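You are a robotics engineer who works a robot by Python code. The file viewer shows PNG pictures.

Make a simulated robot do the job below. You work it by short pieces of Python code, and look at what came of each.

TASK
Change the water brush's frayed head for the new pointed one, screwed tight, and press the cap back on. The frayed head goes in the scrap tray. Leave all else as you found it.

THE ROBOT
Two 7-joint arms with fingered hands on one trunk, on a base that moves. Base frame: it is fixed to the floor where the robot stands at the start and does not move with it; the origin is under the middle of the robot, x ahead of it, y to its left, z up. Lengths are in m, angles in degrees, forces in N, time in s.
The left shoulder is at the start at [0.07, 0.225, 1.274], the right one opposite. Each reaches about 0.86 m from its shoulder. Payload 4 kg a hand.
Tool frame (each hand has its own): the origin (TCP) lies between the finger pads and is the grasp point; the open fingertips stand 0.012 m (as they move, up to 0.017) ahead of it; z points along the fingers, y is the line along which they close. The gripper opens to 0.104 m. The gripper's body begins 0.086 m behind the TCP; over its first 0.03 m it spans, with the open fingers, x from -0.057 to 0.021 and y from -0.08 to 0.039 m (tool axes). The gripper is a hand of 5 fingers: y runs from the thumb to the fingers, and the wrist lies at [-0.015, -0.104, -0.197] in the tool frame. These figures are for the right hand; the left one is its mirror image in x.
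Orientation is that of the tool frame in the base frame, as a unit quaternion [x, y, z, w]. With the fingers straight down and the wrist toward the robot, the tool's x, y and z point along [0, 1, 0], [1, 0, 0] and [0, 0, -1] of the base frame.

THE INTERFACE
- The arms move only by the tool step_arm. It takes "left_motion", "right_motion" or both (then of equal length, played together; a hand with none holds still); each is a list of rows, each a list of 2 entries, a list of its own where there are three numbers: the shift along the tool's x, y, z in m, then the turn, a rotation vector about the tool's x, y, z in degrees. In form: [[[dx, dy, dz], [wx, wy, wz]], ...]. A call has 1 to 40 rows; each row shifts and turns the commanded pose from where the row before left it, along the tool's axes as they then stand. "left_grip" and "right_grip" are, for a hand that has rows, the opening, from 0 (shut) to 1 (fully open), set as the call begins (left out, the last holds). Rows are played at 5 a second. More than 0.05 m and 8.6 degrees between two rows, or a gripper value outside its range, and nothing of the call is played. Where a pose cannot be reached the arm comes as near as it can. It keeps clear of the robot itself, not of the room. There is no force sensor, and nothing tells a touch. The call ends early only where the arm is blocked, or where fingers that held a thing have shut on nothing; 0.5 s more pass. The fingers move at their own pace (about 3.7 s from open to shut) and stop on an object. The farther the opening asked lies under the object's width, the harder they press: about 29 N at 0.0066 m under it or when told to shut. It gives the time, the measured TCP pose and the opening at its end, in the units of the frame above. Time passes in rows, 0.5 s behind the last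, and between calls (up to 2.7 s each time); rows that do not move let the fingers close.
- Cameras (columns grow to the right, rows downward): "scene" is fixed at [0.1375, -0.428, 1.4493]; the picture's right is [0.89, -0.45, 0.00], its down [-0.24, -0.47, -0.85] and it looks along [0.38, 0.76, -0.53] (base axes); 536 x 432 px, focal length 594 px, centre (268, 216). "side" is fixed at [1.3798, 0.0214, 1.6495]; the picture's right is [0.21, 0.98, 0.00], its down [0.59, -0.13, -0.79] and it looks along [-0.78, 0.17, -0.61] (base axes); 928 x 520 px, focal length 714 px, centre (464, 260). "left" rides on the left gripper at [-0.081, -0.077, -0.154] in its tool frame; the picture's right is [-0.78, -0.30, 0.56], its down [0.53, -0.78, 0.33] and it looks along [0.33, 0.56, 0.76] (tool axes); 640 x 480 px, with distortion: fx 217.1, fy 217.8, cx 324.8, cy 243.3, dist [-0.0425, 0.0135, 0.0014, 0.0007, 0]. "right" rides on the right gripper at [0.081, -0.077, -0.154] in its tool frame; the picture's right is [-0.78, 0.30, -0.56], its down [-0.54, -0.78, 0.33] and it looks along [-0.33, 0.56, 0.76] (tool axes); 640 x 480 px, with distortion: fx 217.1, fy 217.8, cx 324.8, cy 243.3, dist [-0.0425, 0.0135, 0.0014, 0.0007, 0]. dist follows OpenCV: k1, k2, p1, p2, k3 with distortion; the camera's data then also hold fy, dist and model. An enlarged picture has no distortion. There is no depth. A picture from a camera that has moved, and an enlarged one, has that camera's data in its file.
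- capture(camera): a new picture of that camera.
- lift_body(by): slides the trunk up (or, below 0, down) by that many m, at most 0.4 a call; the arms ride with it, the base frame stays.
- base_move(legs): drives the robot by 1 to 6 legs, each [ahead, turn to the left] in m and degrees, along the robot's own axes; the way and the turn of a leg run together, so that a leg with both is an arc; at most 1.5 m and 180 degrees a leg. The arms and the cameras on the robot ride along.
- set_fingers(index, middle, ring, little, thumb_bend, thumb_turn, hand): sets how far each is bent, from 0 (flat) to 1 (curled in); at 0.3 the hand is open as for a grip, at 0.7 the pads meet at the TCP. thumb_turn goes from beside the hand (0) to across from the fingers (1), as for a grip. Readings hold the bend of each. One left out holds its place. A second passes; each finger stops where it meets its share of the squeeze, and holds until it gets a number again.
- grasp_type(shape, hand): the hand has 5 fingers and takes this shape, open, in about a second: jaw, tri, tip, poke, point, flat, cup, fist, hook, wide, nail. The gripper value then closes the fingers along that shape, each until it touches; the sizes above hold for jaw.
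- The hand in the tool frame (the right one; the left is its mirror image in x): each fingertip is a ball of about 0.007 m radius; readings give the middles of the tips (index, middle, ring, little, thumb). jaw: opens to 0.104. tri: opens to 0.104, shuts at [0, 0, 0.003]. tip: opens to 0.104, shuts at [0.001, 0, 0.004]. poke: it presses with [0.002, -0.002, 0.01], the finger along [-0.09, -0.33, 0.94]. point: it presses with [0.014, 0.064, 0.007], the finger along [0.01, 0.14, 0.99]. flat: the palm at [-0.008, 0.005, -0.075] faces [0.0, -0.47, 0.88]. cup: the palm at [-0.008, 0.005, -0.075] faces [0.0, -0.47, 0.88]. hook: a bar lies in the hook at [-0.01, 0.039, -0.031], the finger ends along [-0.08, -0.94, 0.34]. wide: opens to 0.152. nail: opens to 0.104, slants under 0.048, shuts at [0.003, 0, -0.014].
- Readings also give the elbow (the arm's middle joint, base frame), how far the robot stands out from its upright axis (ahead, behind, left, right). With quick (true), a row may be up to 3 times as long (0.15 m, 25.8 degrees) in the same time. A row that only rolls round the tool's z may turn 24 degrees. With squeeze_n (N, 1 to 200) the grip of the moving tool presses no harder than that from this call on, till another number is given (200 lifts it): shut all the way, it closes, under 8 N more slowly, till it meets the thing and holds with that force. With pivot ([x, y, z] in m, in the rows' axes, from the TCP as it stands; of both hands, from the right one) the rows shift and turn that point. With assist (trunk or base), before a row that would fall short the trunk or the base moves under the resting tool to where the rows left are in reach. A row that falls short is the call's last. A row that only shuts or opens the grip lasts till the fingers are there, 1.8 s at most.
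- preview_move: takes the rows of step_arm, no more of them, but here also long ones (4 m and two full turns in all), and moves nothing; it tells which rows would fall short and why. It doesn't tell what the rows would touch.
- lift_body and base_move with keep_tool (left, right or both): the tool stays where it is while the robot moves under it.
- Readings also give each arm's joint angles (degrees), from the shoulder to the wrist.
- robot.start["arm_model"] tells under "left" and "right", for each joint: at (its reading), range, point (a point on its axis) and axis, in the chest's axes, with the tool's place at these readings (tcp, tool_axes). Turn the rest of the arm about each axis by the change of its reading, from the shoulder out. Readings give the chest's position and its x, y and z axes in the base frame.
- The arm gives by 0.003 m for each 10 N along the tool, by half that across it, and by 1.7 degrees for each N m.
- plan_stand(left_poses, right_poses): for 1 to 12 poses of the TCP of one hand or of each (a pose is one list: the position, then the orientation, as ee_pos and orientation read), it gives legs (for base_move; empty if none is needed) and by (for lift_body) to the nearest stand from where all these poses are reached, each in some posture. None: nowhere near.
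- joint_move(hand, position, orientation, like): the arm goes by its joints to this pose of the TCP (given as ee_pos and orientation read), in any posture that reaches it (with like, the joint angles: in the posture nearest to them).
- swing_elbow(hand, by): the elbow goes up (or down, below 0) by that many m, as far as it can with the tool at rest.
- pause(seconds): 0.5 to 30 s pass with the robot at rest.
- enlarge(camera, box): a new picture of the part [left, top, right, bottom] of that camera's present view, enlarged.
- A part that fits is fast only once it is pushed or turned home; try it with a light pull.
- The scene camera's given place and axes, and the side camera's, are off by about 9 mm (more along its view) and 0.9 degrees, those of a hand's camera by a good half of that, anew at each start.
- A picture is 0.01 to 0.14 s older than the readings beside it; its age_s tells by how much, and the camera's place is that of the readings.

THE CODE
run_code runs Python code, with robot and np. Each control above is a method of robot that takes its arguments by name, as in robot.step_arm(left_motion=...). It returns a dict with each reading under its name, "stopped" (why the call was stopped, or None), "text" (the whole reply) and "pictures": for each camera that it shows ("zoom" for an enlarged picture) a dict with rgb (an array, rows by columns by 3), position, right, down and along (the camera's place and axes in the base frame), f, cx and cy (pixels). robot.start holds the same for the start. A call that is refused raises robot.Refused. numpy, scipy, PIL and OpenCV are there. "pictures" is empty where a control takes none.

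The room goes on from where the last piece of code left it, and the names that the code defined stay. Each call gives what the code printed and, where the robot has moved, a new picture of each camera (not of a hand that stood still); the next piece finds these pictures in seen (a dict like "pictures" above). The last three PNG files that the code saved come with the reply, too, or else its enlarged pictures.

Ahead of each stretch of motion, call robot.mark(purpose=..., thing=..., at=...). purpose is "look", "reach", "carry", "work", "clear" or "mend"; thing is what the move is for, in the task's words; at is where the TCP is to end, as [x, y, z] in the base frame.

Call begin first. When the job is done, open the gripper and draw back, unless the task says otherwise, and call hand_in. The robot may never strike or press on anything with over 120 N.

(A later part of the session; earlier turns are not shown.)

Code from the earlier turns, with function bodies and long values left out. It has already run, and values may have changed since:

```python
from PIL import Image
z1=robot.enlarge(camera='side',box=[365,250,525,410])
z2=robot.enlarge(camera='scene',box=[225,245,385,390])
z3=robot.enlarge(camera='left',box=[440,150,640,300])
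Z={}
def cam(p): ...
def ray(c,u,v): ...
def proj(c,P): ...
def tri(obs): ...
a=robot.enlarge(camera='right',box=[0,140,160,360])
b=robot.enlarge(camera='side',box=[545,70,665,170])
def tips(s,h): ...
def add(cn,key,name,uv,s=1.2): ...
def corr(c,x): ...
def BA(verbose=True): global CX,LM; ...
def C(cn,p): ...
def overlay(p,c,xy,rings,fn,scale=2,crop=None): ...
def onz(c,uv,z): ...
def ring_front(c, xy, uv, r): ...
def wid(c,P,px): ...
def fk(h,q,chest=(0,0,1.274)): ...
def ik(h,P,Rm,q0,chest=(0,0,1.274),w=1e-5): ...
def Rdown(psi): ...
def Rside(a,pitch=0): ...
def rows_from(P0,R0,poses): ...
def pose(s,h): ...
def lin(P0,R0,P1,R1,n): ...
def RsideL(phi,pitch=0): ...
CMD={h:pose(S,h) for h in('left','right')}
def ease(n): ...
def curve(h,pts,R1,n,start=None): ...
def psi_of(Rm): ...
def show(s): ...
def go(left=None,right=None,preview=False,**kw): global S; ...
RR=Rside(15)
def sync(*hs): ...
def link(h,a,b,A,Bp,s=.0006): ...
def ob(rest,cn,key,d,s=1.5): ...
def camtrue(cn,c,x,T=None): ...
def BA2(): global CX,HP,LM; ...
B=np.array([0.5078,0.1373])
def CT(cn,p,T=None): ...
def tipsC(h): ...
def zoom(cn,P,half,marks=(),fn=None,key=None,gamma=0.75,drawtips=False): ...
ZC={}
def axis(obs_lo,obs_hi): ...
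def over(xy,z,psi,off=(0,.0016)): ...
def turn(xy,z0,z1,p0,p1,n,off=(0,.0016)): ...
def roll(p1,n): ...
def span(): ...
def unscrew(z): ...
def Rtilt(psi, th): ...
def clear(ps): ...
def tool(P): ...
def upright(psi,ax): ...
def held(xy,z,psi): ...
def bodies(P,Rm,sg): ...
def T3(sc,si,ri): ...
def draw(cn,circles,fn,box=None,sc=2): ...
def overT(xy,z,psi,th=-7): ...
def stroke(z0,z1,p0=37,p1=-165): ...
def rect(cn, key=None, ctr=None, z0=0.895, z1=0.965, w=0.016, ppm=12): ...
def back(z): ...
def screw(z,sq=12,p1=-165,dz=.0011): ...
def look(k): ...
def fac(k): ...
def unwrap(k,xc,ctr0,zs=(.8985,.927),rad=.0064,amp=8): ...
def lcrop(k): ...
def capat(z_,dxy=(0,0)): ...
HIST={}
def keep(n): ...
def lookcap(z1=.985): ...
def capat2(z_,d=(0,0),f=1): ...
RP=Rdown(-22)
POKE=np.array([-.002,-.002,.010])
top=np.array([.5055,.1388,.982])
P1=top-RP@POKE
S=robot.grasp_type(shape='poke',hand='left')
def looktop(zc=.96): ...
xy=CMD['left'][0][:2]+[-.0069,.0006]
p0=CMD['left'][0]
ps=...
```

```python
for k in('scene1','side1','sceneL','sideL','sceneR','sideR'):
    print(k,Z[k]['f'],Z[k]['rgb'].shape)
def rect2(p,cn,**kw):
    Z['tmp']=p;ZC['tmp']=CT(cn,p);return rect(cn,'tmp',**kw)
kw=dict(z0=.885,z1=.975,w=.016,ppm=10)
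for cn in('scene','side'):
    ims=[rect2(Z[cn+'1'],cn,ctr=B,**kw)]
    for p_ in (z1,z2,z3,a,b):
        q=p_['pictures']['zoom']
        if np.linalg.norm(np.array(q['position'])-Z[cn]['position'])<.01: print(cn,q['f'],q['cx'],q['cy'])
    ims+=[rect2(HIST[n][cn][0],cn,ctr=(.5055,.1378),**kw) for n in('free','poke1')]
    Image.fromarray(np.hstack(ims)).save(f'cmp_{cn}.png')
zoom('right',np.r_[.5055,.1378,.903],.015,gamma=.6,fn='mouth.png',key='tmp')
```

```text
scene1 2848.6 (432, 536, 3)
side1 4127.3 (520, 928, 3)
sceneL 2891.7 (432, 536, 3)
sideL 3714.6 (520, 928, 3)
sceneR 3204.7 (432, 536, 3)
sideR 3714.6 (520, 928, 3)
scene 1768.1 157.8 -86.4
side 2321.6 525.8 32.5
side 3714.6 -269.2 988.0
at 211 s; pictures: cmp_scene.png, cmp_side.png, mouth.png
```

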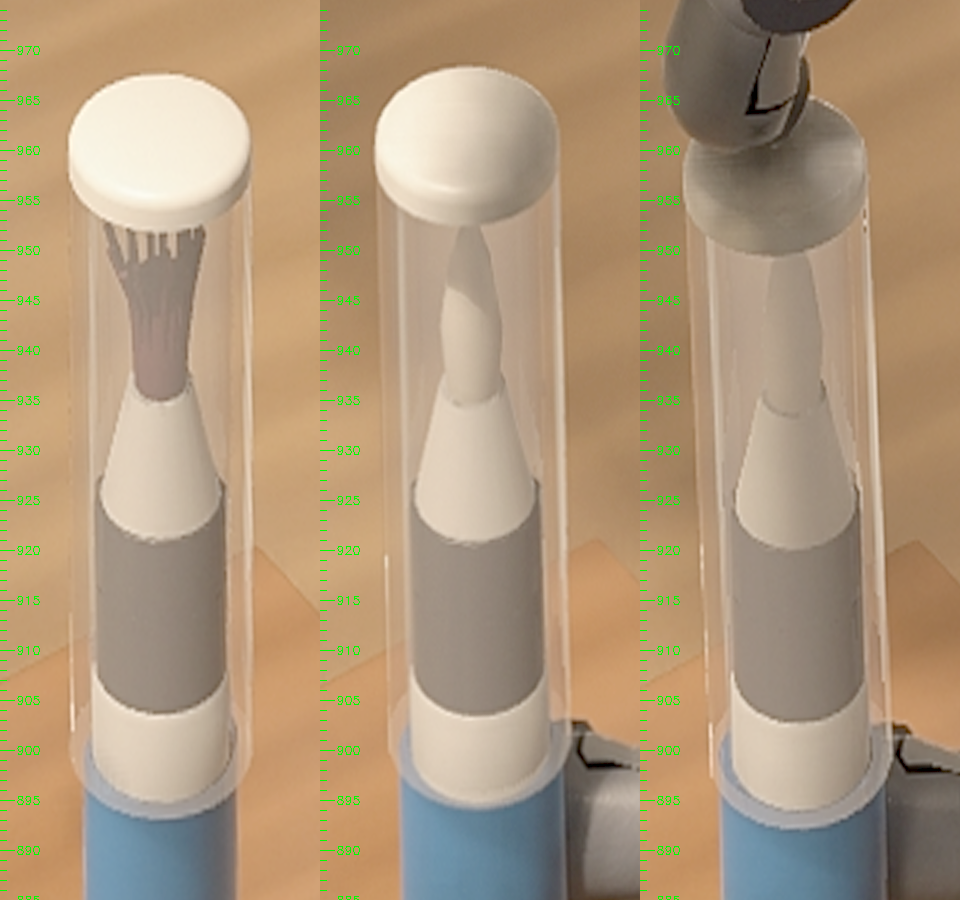

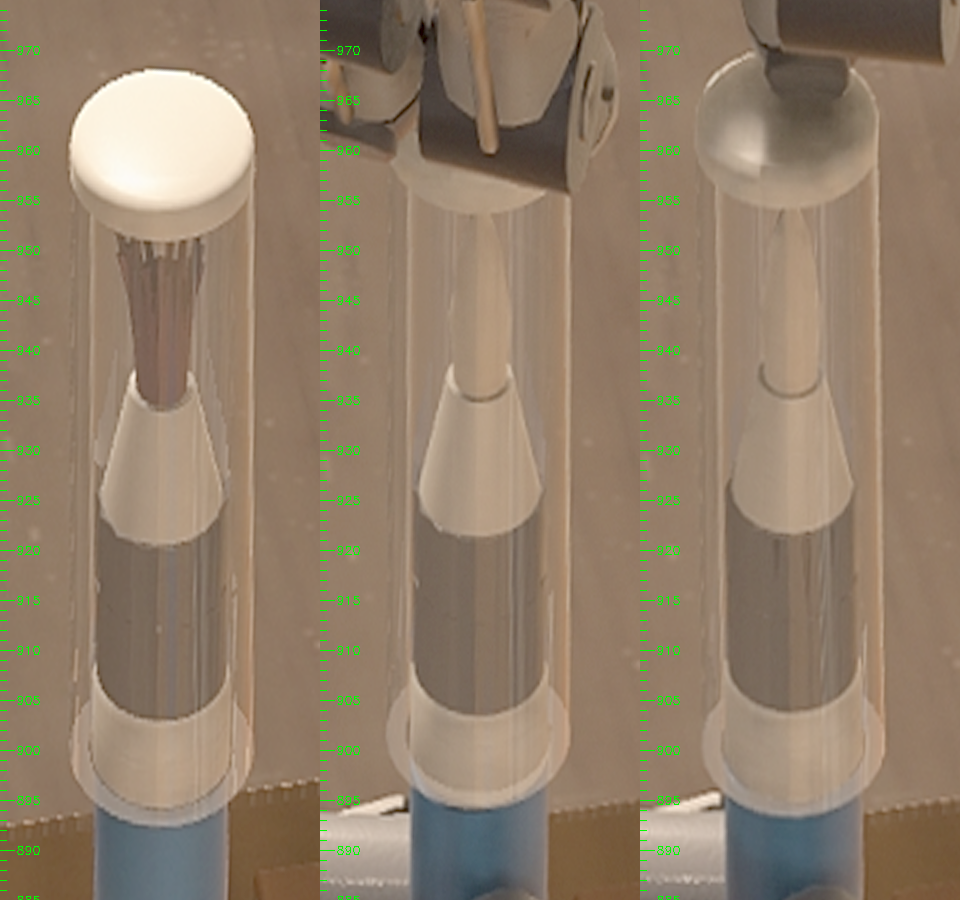

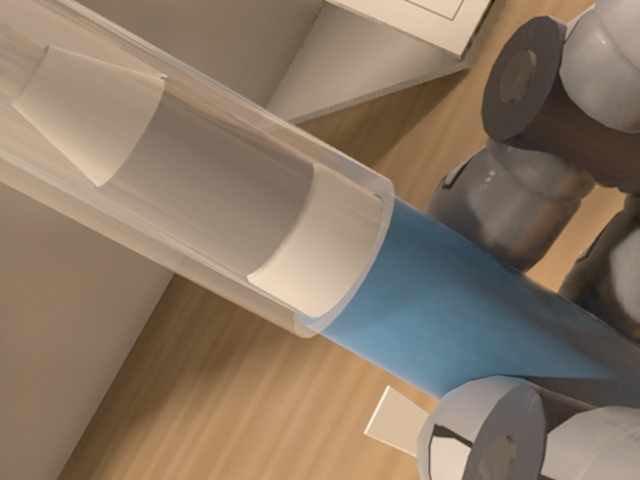

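```python
P2=np.array([.5045,.1393,.990])
robot.mark(purpose='clear',thing='cap',at=list(P2))
go([(np.r_[xy,.971],RP),(np.r_[xy,.979],RP),(np.r_[(xy+P2[:2])/2,.986],RP),(P2,RP)])
looktop();keep('after')
def cmp(names):
    for cn in('scene','side'):
        ims=[rect2(Z[cn+'1'],cn,ctr=B,**kw)]+[rect2(HIST[n][cn][0],cn,ctr=(.5055,.1378),**kw) for n in names]
        Image.fromarray(np.hstack(ims)).save(f'cmp_{cn}.png')
    Image.fromarray(np.hstack([rect2(HIST[n]['right'][0],'right',ctr=(.5055,.1378),**kw) for n in names])).save('cmp_right.png')
cmp(['free','poke1','after'])
```

```text
t 212.5 stopped None chest [-0.0003, -0.0011, 1.2742]
left [0.5042 0.1413 0.9887] err mm [-0.3  2.  -1.3] rot err [-0.3  0.1  0.4] psi -21.6 open 0.0001 q [84.0, 51.8, -99.8, 120.0, 47.5, -56.7, 60.3]
   tips [[-0.0023, 0.0006, 0.003], [0.0089, -0.0034, -0.0468], [-0.0062, -0.0026, -0.041]] [0.71, 0.93, 0.95, 0.96, 1.0, 1.0]
right [0.5071 0.1329 0.8776] err mm [ 0.1 -0.3  0.5] rot err [-0.1  0.4  0.1] psi 15.1 open 0.0099 q [53.7, 11.5, -112.3, 56.8, -121.8, -42.0, -81.2]
   tips [[0.01, 0.0107, 0.0031], [-0.0086, 0.0121, 0.0034], [0.0001, -0.012, 0.0034]] [0.68, 0.67, 1.0, 1.0, 0.67, 1.0]
at 213 s; pictures: scene, left, side, cmp_scene.png, cmp_side.png, cmp_right.png
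```

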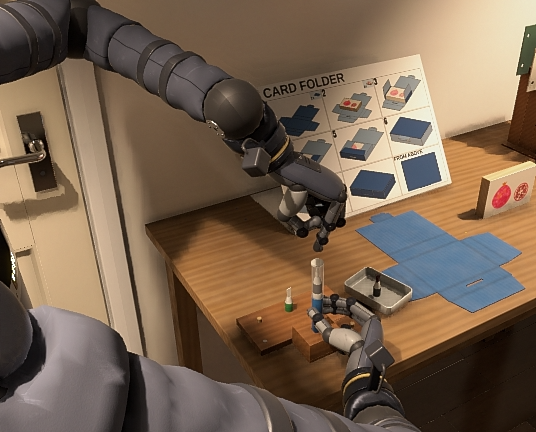

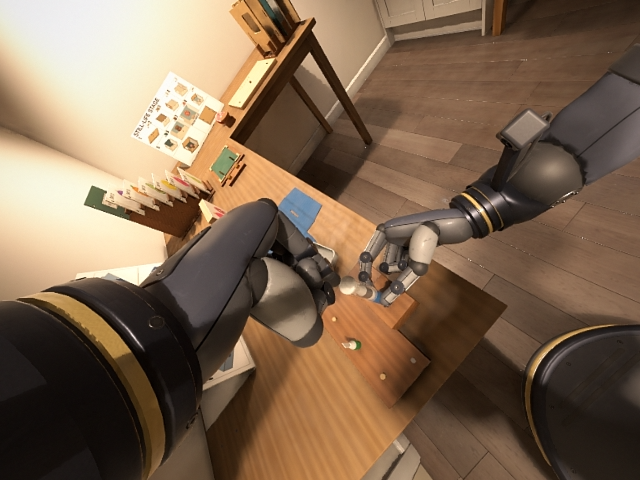

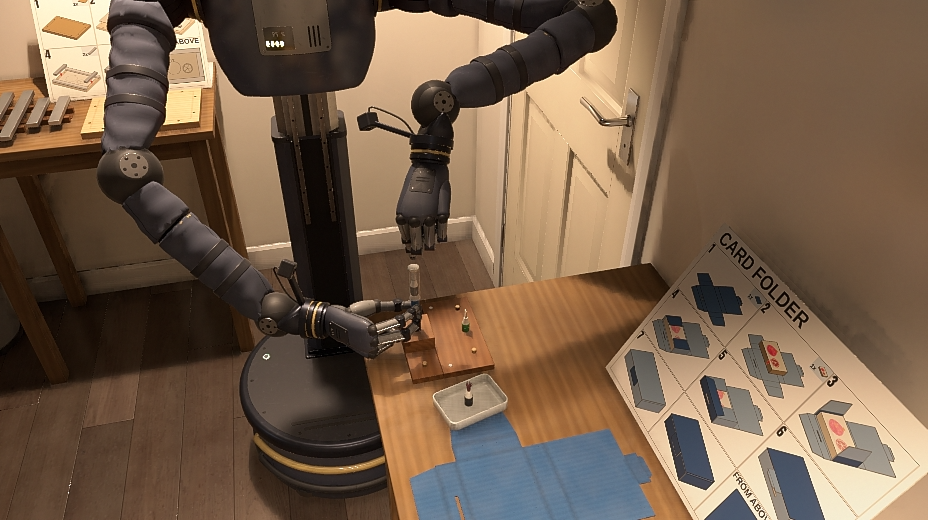

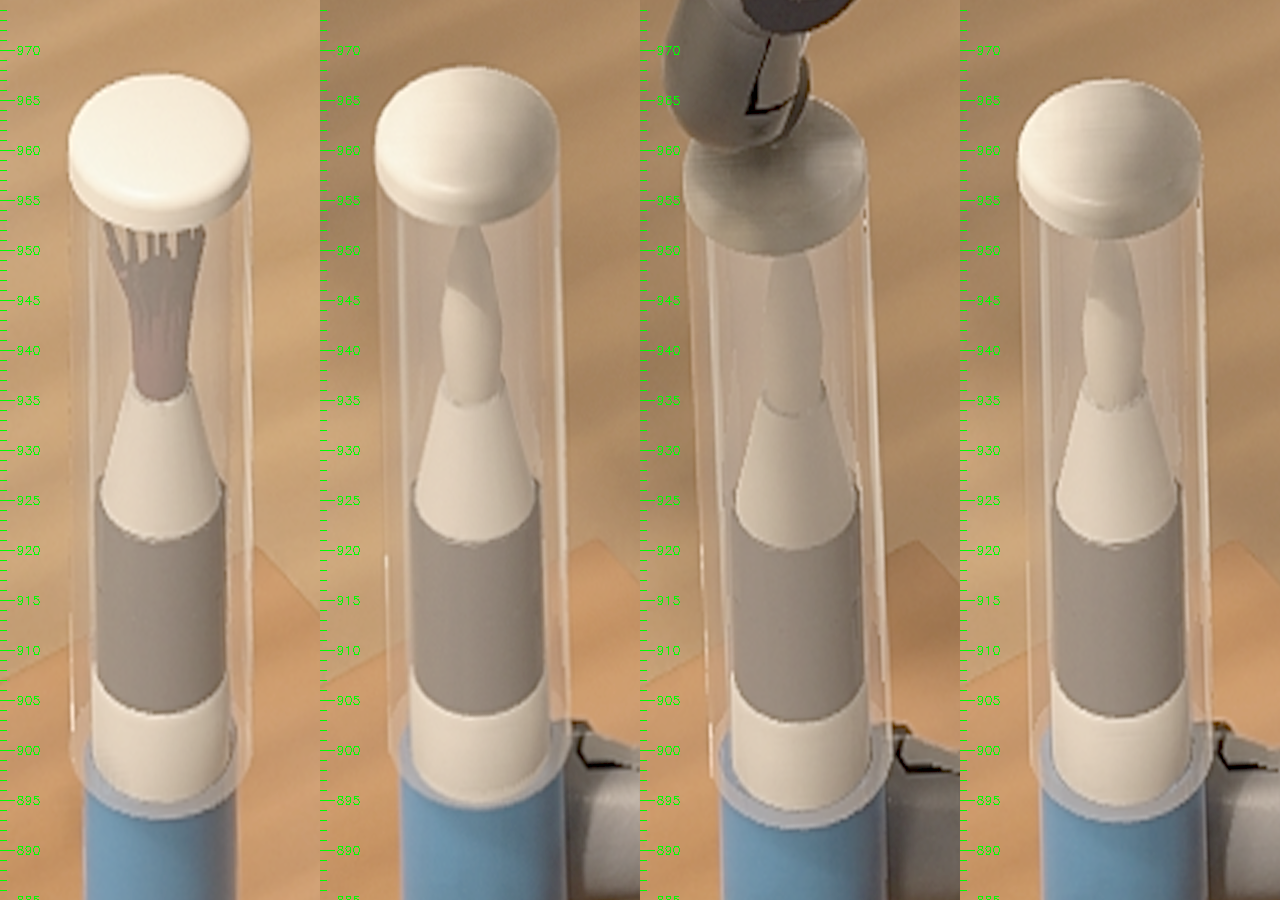

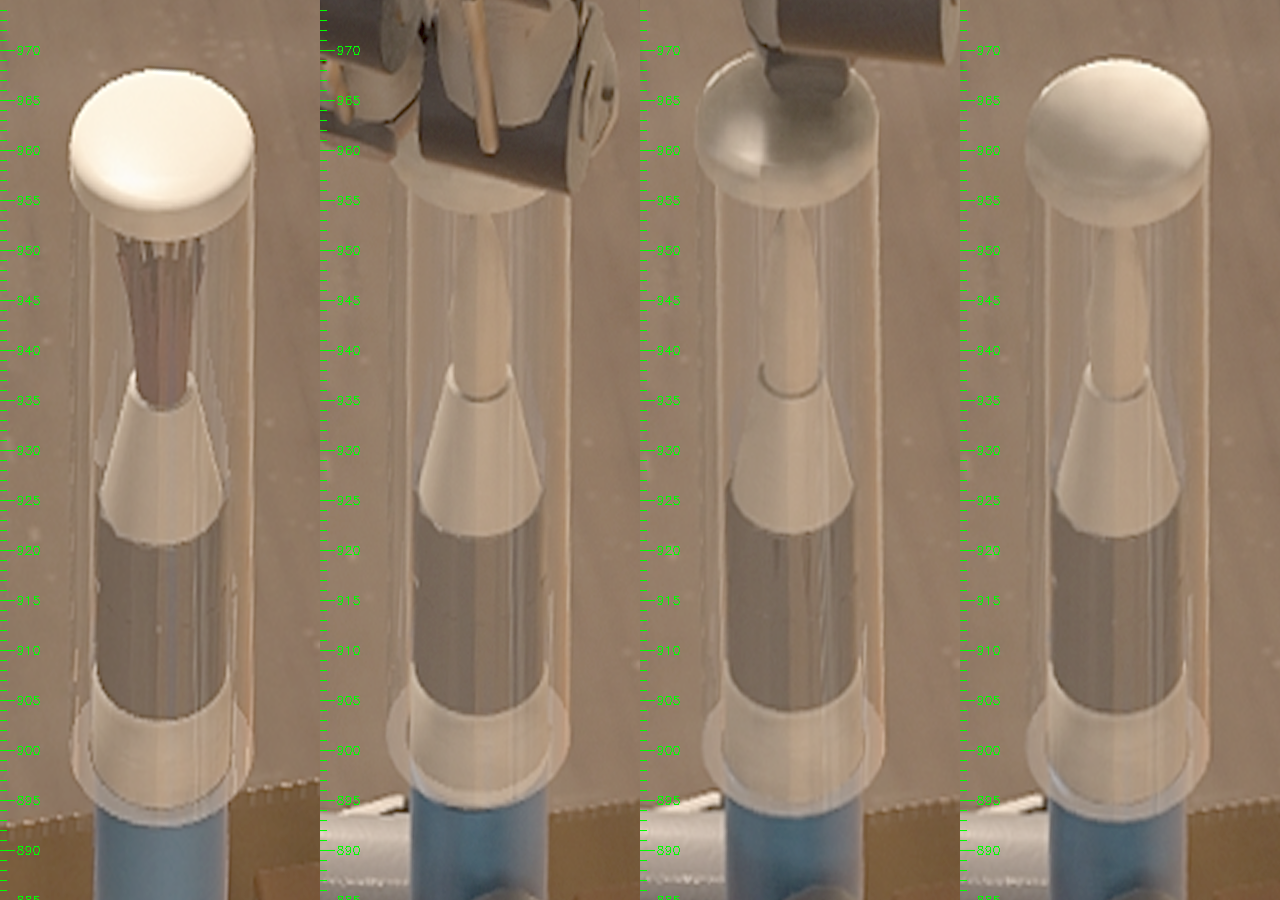

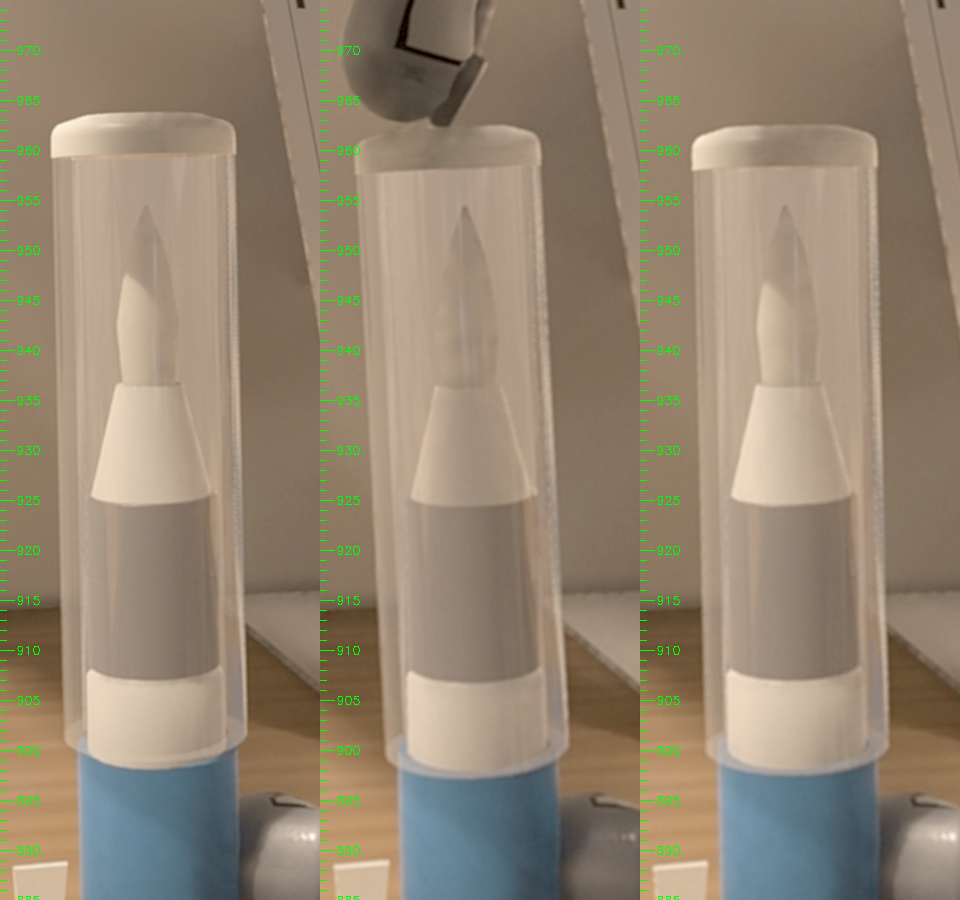

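```python
PG=np.array([.5042,.1377,.951])
robot.mark(purpose='reach',thing='cap',at=list(PG))
S=robot.grasp_type(shape='tri',hand='left')
go(curve('left',[np.r_[PG[:2],.975],PG],RP,13),left_grip=.22,squeeze_n=8)
zoom('left',np.r_[B,.95],.04,gamma=.7);zoom('right',np.r_[B,.94],.045,gamma=.7);zoom('scene',np.r_[B,.94],.05,gamma=.7)
```

```text
t 216.4 stopped None chest [-0.0003, -0.001, 1.2742]
left [0.5041 0.1391 0.9521] err mm [-0.1  1.4  1.1] rot err [-0.3  0.1  0.4] psi -21.6 open 0.0257 q [78.9, 50.5, -100.7, 117.6, 41.4, -54.3, 62.4]
   tips [[-0.0093, 0.0186, 0.0035], [0.009, 0.0192, 0.0041], [0.0006, -0.0202, 0.0034]] [0.61, 0.61, 0.95, 0.96, 0.6, 1.0]
right [0.5083 0.1315 0.8777] err mm [ 1.3 -1.7  0.6] rot err [0.  0.3 0.1] psi 15.1 open 0.0089 q [53.7, 11.5, -112.2, 56.8, -121.8, -42.1, -81.2]
   tips [[0.0081, 0.0108, 0.0045], [-0.0086, 0.0121, 0.0034], [-0.0009, -0.0121, 0.003]] [0.67, 0.67, 1.0, 1.0, 0.67, 1.0]
at 216 s; pictures: scene, left, side, z_left.png, z_right.png, z_scene.png
```

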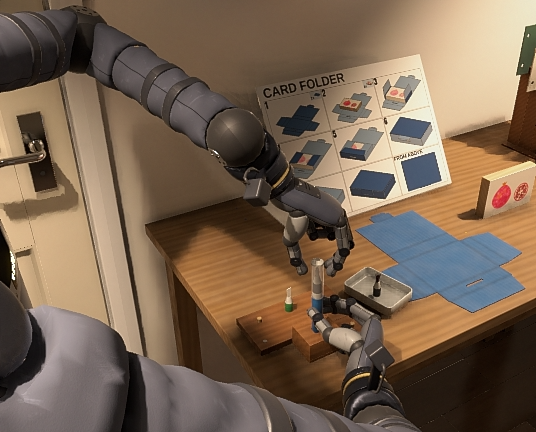

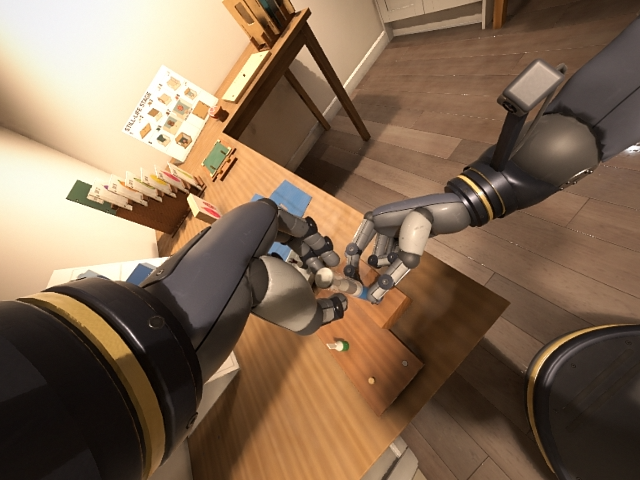

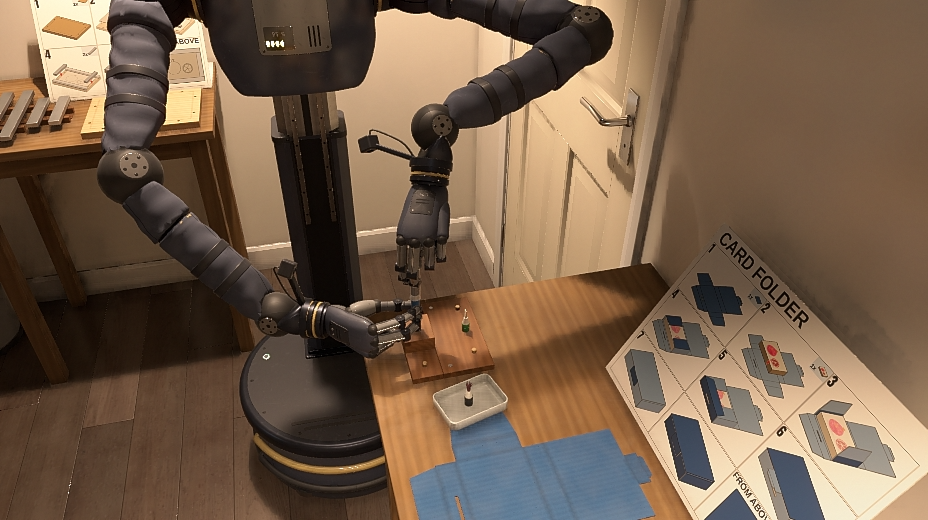

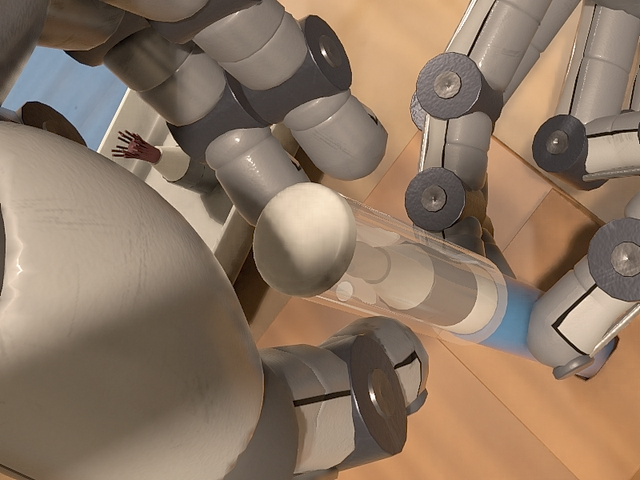

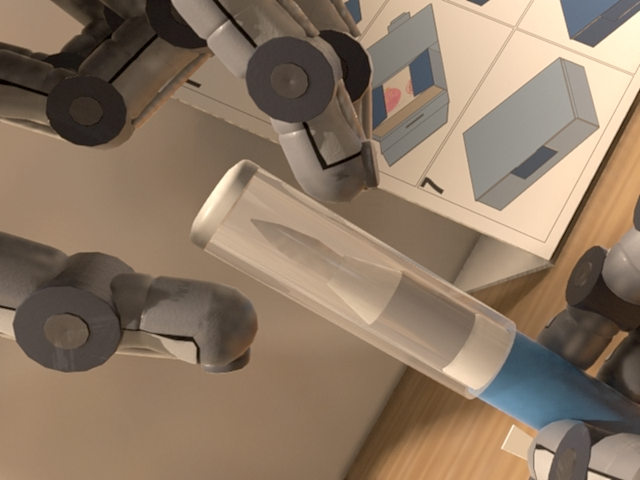

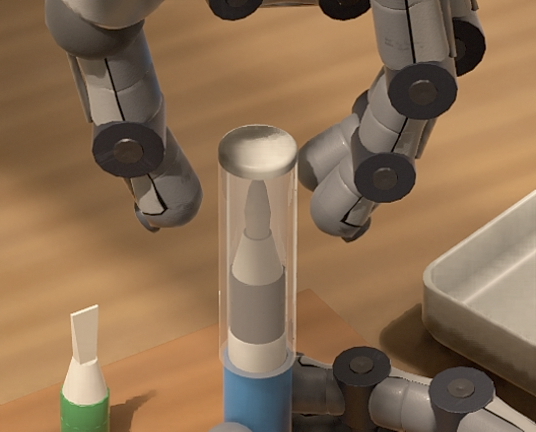

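```python
PG2=PG+[.0005,-.0005,0]
robot.mark(purpose='work',thing='cap',at=list(PG2+[0,0,.005]))
go([(PG2,RP)]*7,left_grip=0,squeeze_n=2.5)
lookcap();keep('pinch')
go([(PG2+[0,0,d_],RP) for d_ in(.0015,.0033,.005)])
lookcap();keep('pull2')
cmp(['after','pinch','pull2'])
```

```text
t 218.8 stopped None chest [-0.0004, -0.001, 1.2742]
left [0.5031 0.1382 0.9505] err mm [-1.6  1.  -0.5] rot err [-0.3  0.1  0.4] psi -21.6 open 0.014 q [78.8, 50.3, -100.7, 117.5, 41.2, -54.4, 62.6]
   tips [[-0.0079, 0.0118, 0.0032], [0.0093, 0.0133, 0.0043], [-0.0005, -0.0148, 0.0034]] [0.67, 0.66, 0.98, 0.99, 0.64, 1.0]
right [0.5082 0.1316 0.8778] err mm [ 1.2 -1.6  0.7] rot err [0.  0.3 0.1] psi 15.1 open 0.0088 q [53.7, 11.5, -112.2, 56.8, -121.8, -42.1, -81.2]
   tips [[0.0067, 0.0116, 0.0026], [-0.0086, 0.0121, 0.0034], [-0.0009, -0.0121, 0.003]] [0.68, 0.67, 1.0, 1.0, 0.67, 1.0]
t 219.8 stopped None chest [-0.0001, -0.001, 1.2742]
left [0.5042 0.1379 0.9545] err mm [-0.5  0.7 -1.5] rot err [-0.3  0.1  0.4] psi -21.6 open 0.0129 q [79.2, 50.6, -100.5, 117.7, 42.0, -54.5, 62.1]
   tips [[-0.0085, 0.0118, 0.0043], [0.008, 0.0125, 0.0044], [-0.0005, -0.0148, 0.0034]] [0.66, 0.66, 0.98, 0.99, 0.64, 1.0]
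right [0.5084 0.1317 0.8778] err mm [ 1.4 -1.5  0.7] rot err [0.  0.3 0.1] psi 15.1 open 0.0088 q [53.8, 11.5, -112.2, 56.8, -121.8, -42.1, -81.2]
   tips [[0.0079, 0.0121, 0.0046], [-0.0086, 0.0121, 0.0034], [-0.0009, -0.0121, 0.003]] [0.67, 0.67, 1.0, 1.0, 0.67, 1.0]
at 220 s; pictures: scene, left, side, cmp_scene.png, cmp_side.png, cmp_right.png
```

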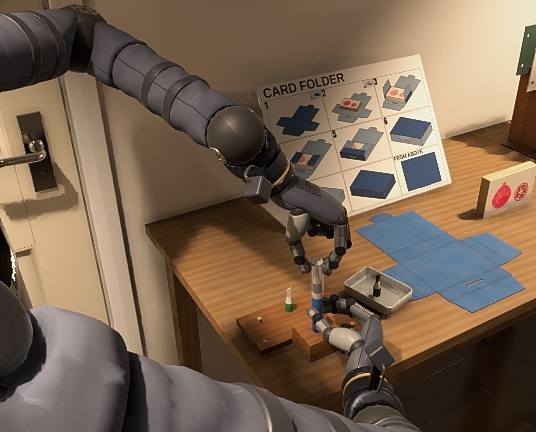

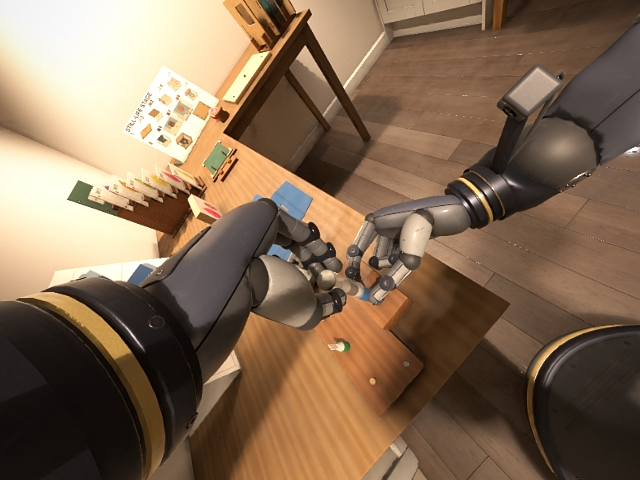

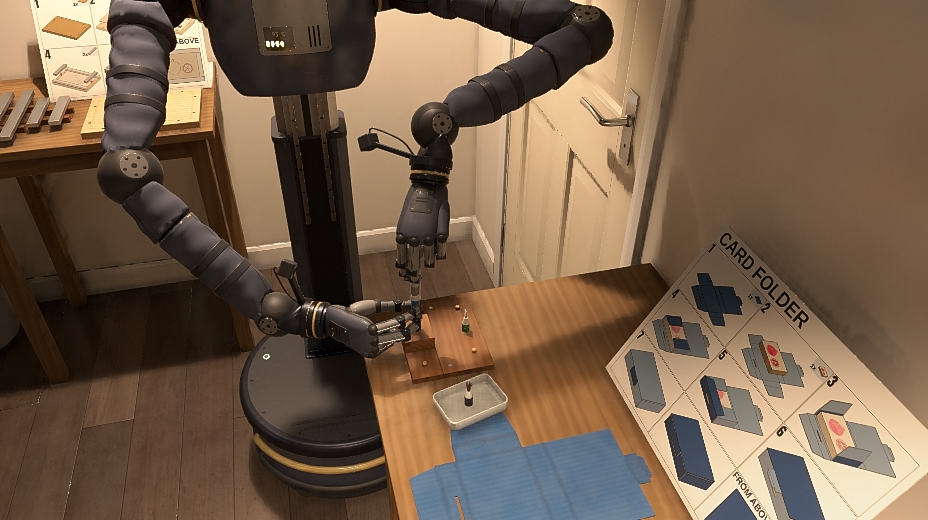

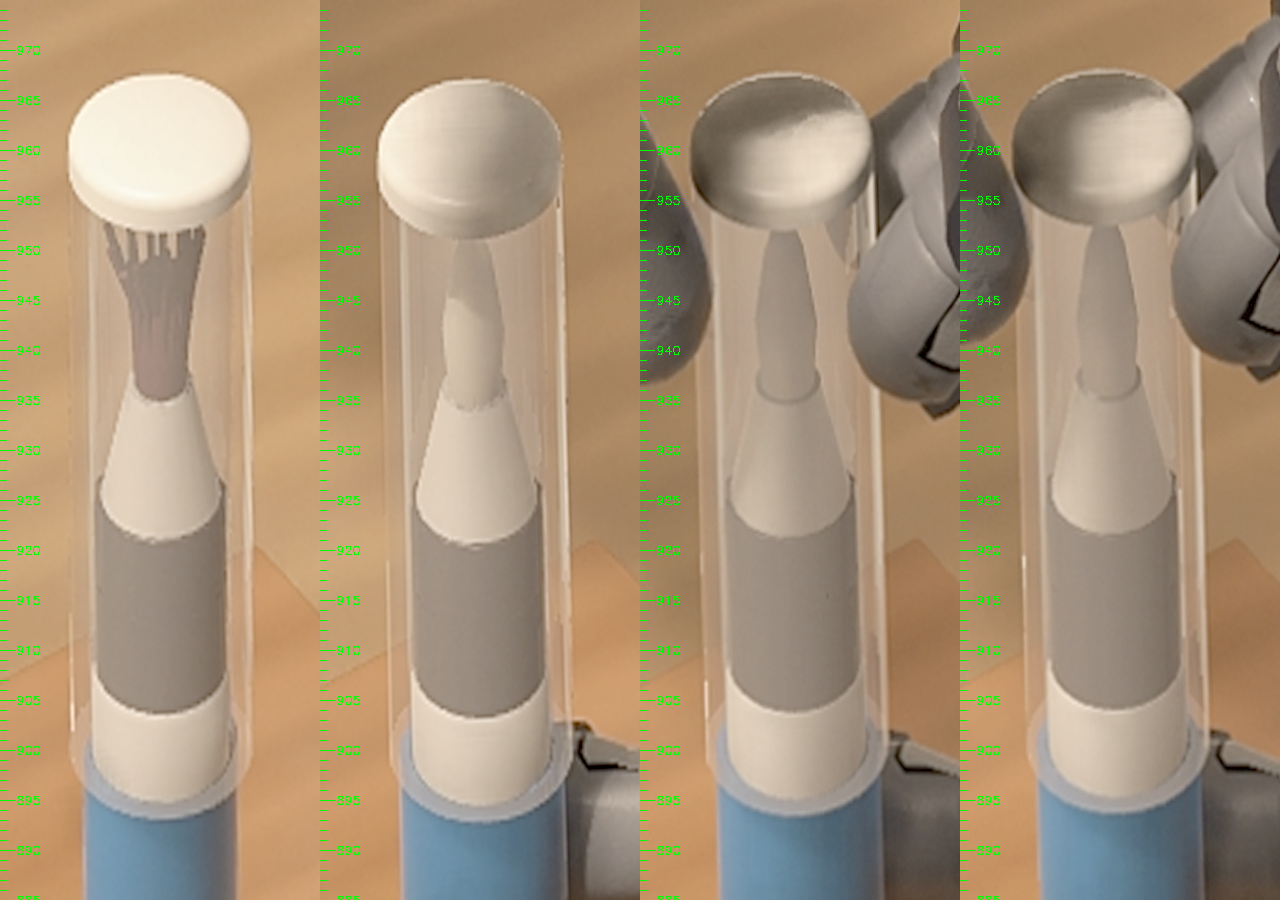

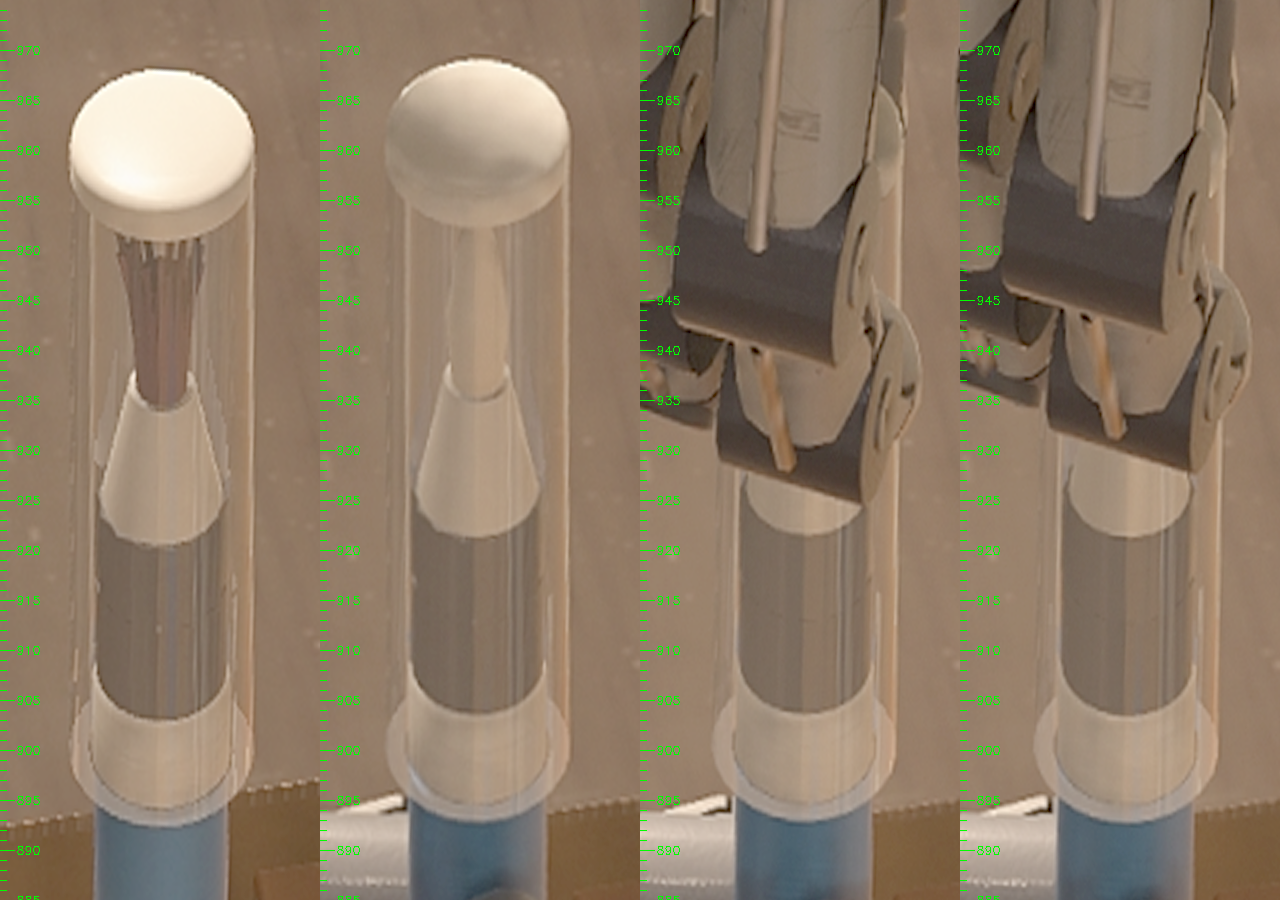

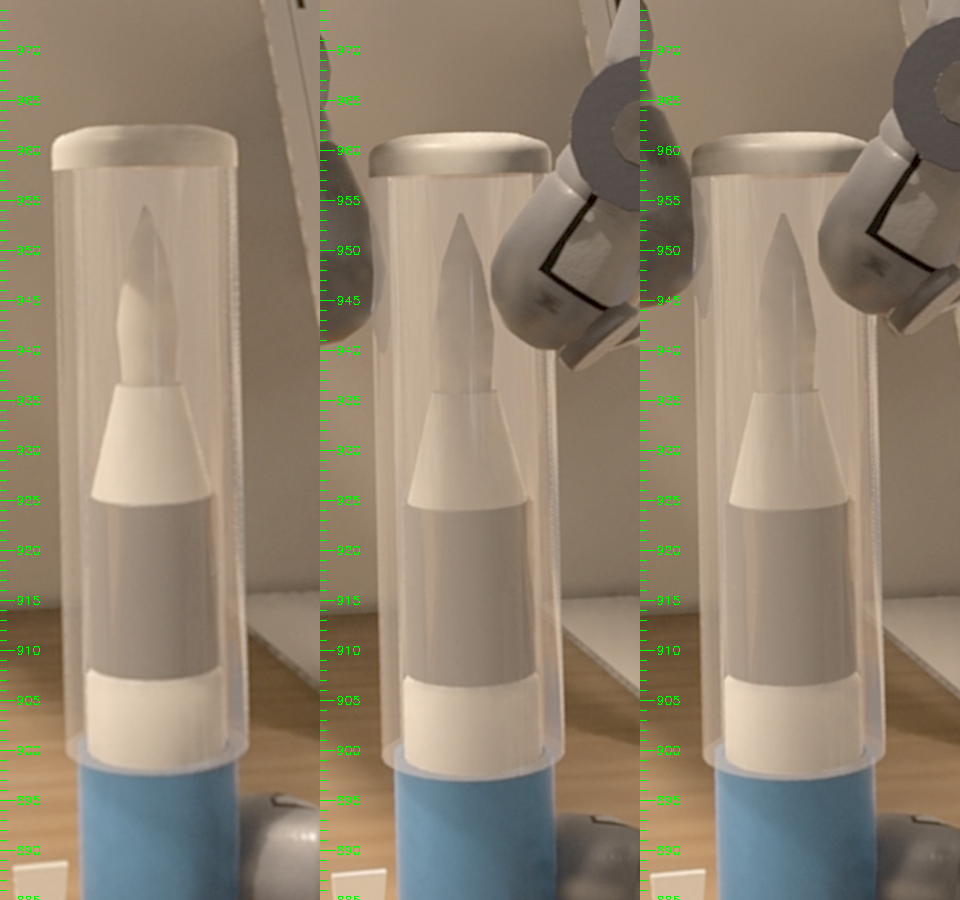

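```python
pl=CMD['left'][0];PLe=np.array([.46,.17,1.09]);PRe=CMD['right'][0]-RR[:,2]*.14+[0,0,.02]
l=[CMD['left']]*4+curve('left',[pl+[0,0,.06],pl+[0,0,.10],PLe],RP,10)
r=[CMD['right']]*4+curve('right',[CMD['right'][0]-RR[:,2]*.08,PRe],RR,10)
if go(l,r,preview=True):
    robot.mark(purpose='clear',thing='water brush',at=list(PLe))
    go(l,r,left_grip=.35,right_grip=.3)
    zoom('scene',np.r_[.55,.17,.87],.13,gamma=.7,fn='f_scene.png',key='fs');zoom('side',np.r_[.56,.17,.86],.13,gamma=.7,fn='f_side.png',key='fd')
    zoom('scene',np.r_[B,.93],.05,gamma=.7);zoom('side',np.r_[B,.925],.045,gamma=.6)
    Image.fromarray(np.hstack([rect2(Z[k],cn,ctr=B,**kw) for cn in('scene','side') for k in(cn+'1',cn)])).save('final.png')
    for f in('f_scene.png','f_side.png'): Image.open(f).copy().save(f)
```

```text
every row is in reach
t 224.0 stopped None chest [-0.0007, -0.0007, 1.2744]
left [0.4592 0.1701 1.0899] err mm [-0.8  0.1 -0.1] rot err [-0.3 -0.1  0.4] psi -21.6 open 0.0351 q [96.4, 62.2, -94.4, 131.8, 63.7, -65.0, 54.9]
   tips [[-0.009, 0.0248, 0.0037], [0.0083, 0.0245, 0.0043], [-0.0002, -0.0265, 0.0023]] [0.56, 0.56, 0.95, 0.96, 0.56, 1.0]
right [ 5.435e-01 -4.000e-04  8.969e-01] err mm [ 0.2  1.7 -0.2] rot err [-0.1  0.4  0.1] psi 15.1 open 0.0309 q [60.2, 24.9, -118.0, 58.7, -128.1, -51.9, -69.3]
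   tips [[0.0079, 0.0218, 0.0037], [-0.0092, 0.0236, 0.0039], [0.0003, -0.0243, 0.0032]] [0.58, 0.58, 0.95, 0.96, 0.59, 1.0]
at 224 s; pictures: scene, right, left, side, final.png, f_scene.png, f_side.png
```

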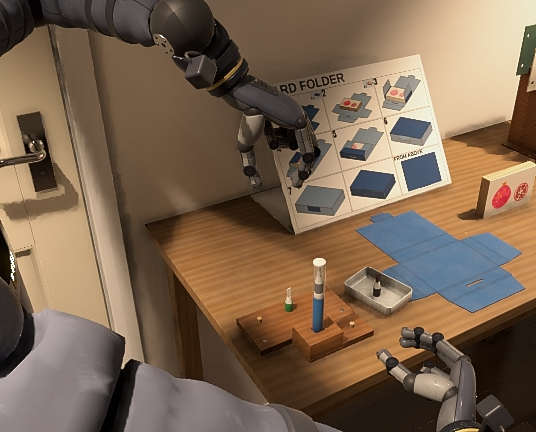

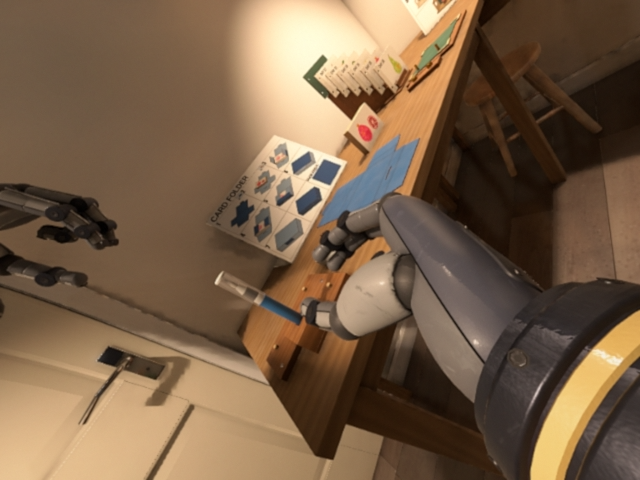

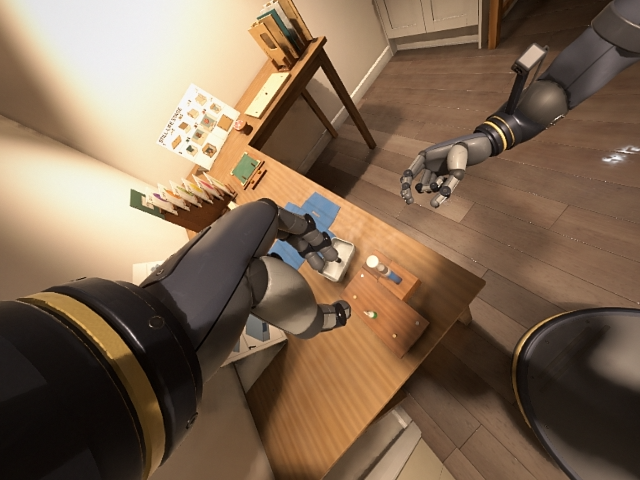

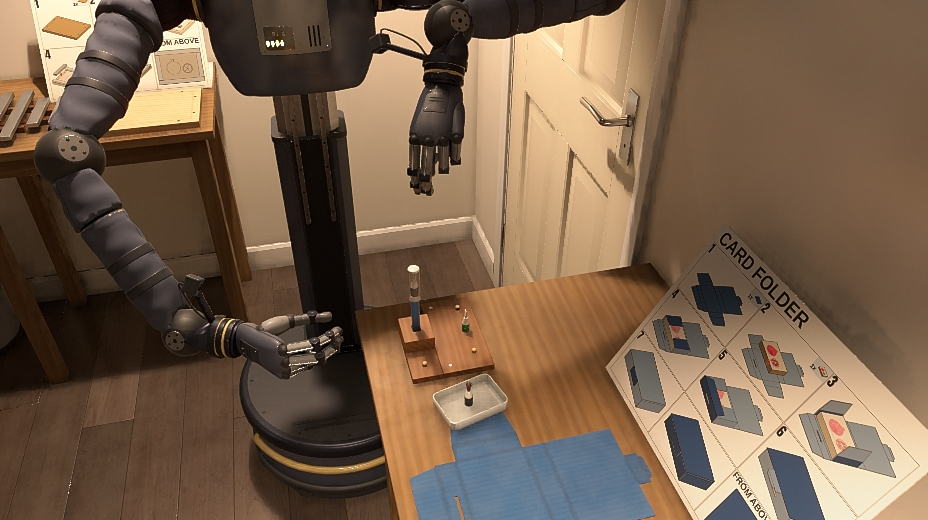

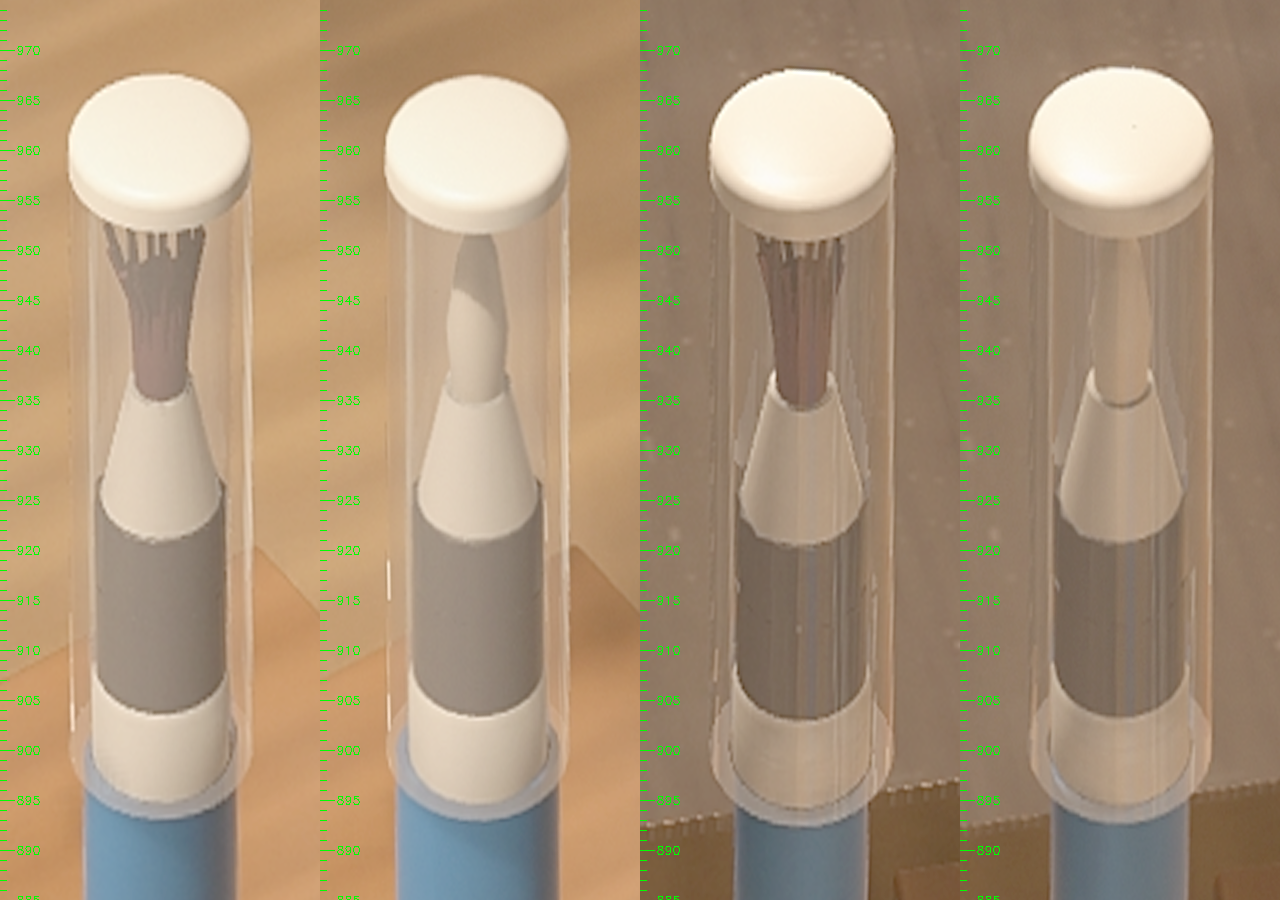

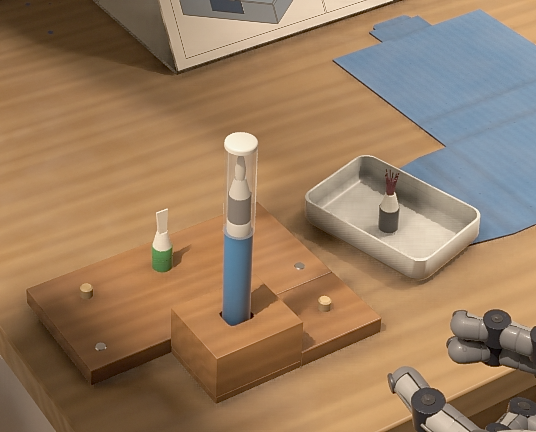

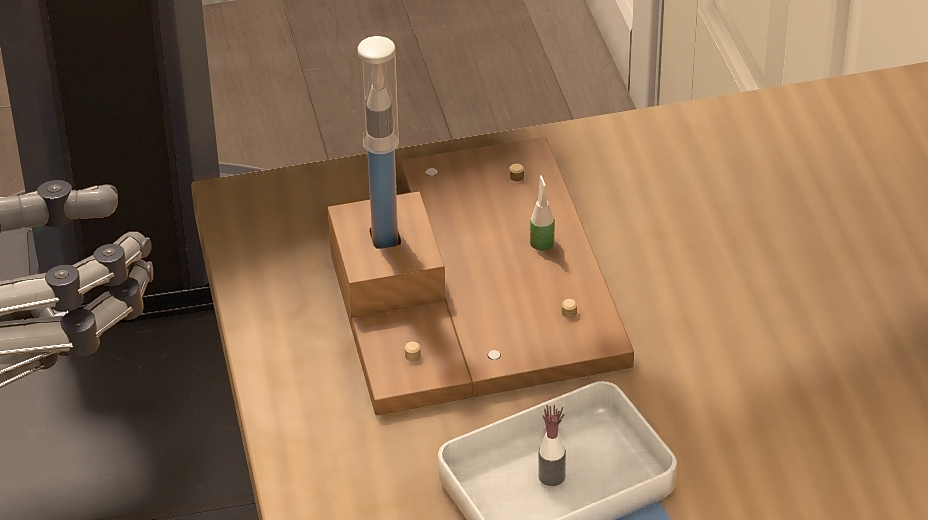

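```python
Image.fromarray(np.hstack([robot.start['pictures']['scene']['rgb'],seen['scene']['rgb']])).save('a.png')
Image.fromarray(np.vstack([robot.start['pictures']['side']['rgb'],seen['side']['rgb']])).save('b.png')
```

```text
at 224 s; pictures: a.png, b.png
```

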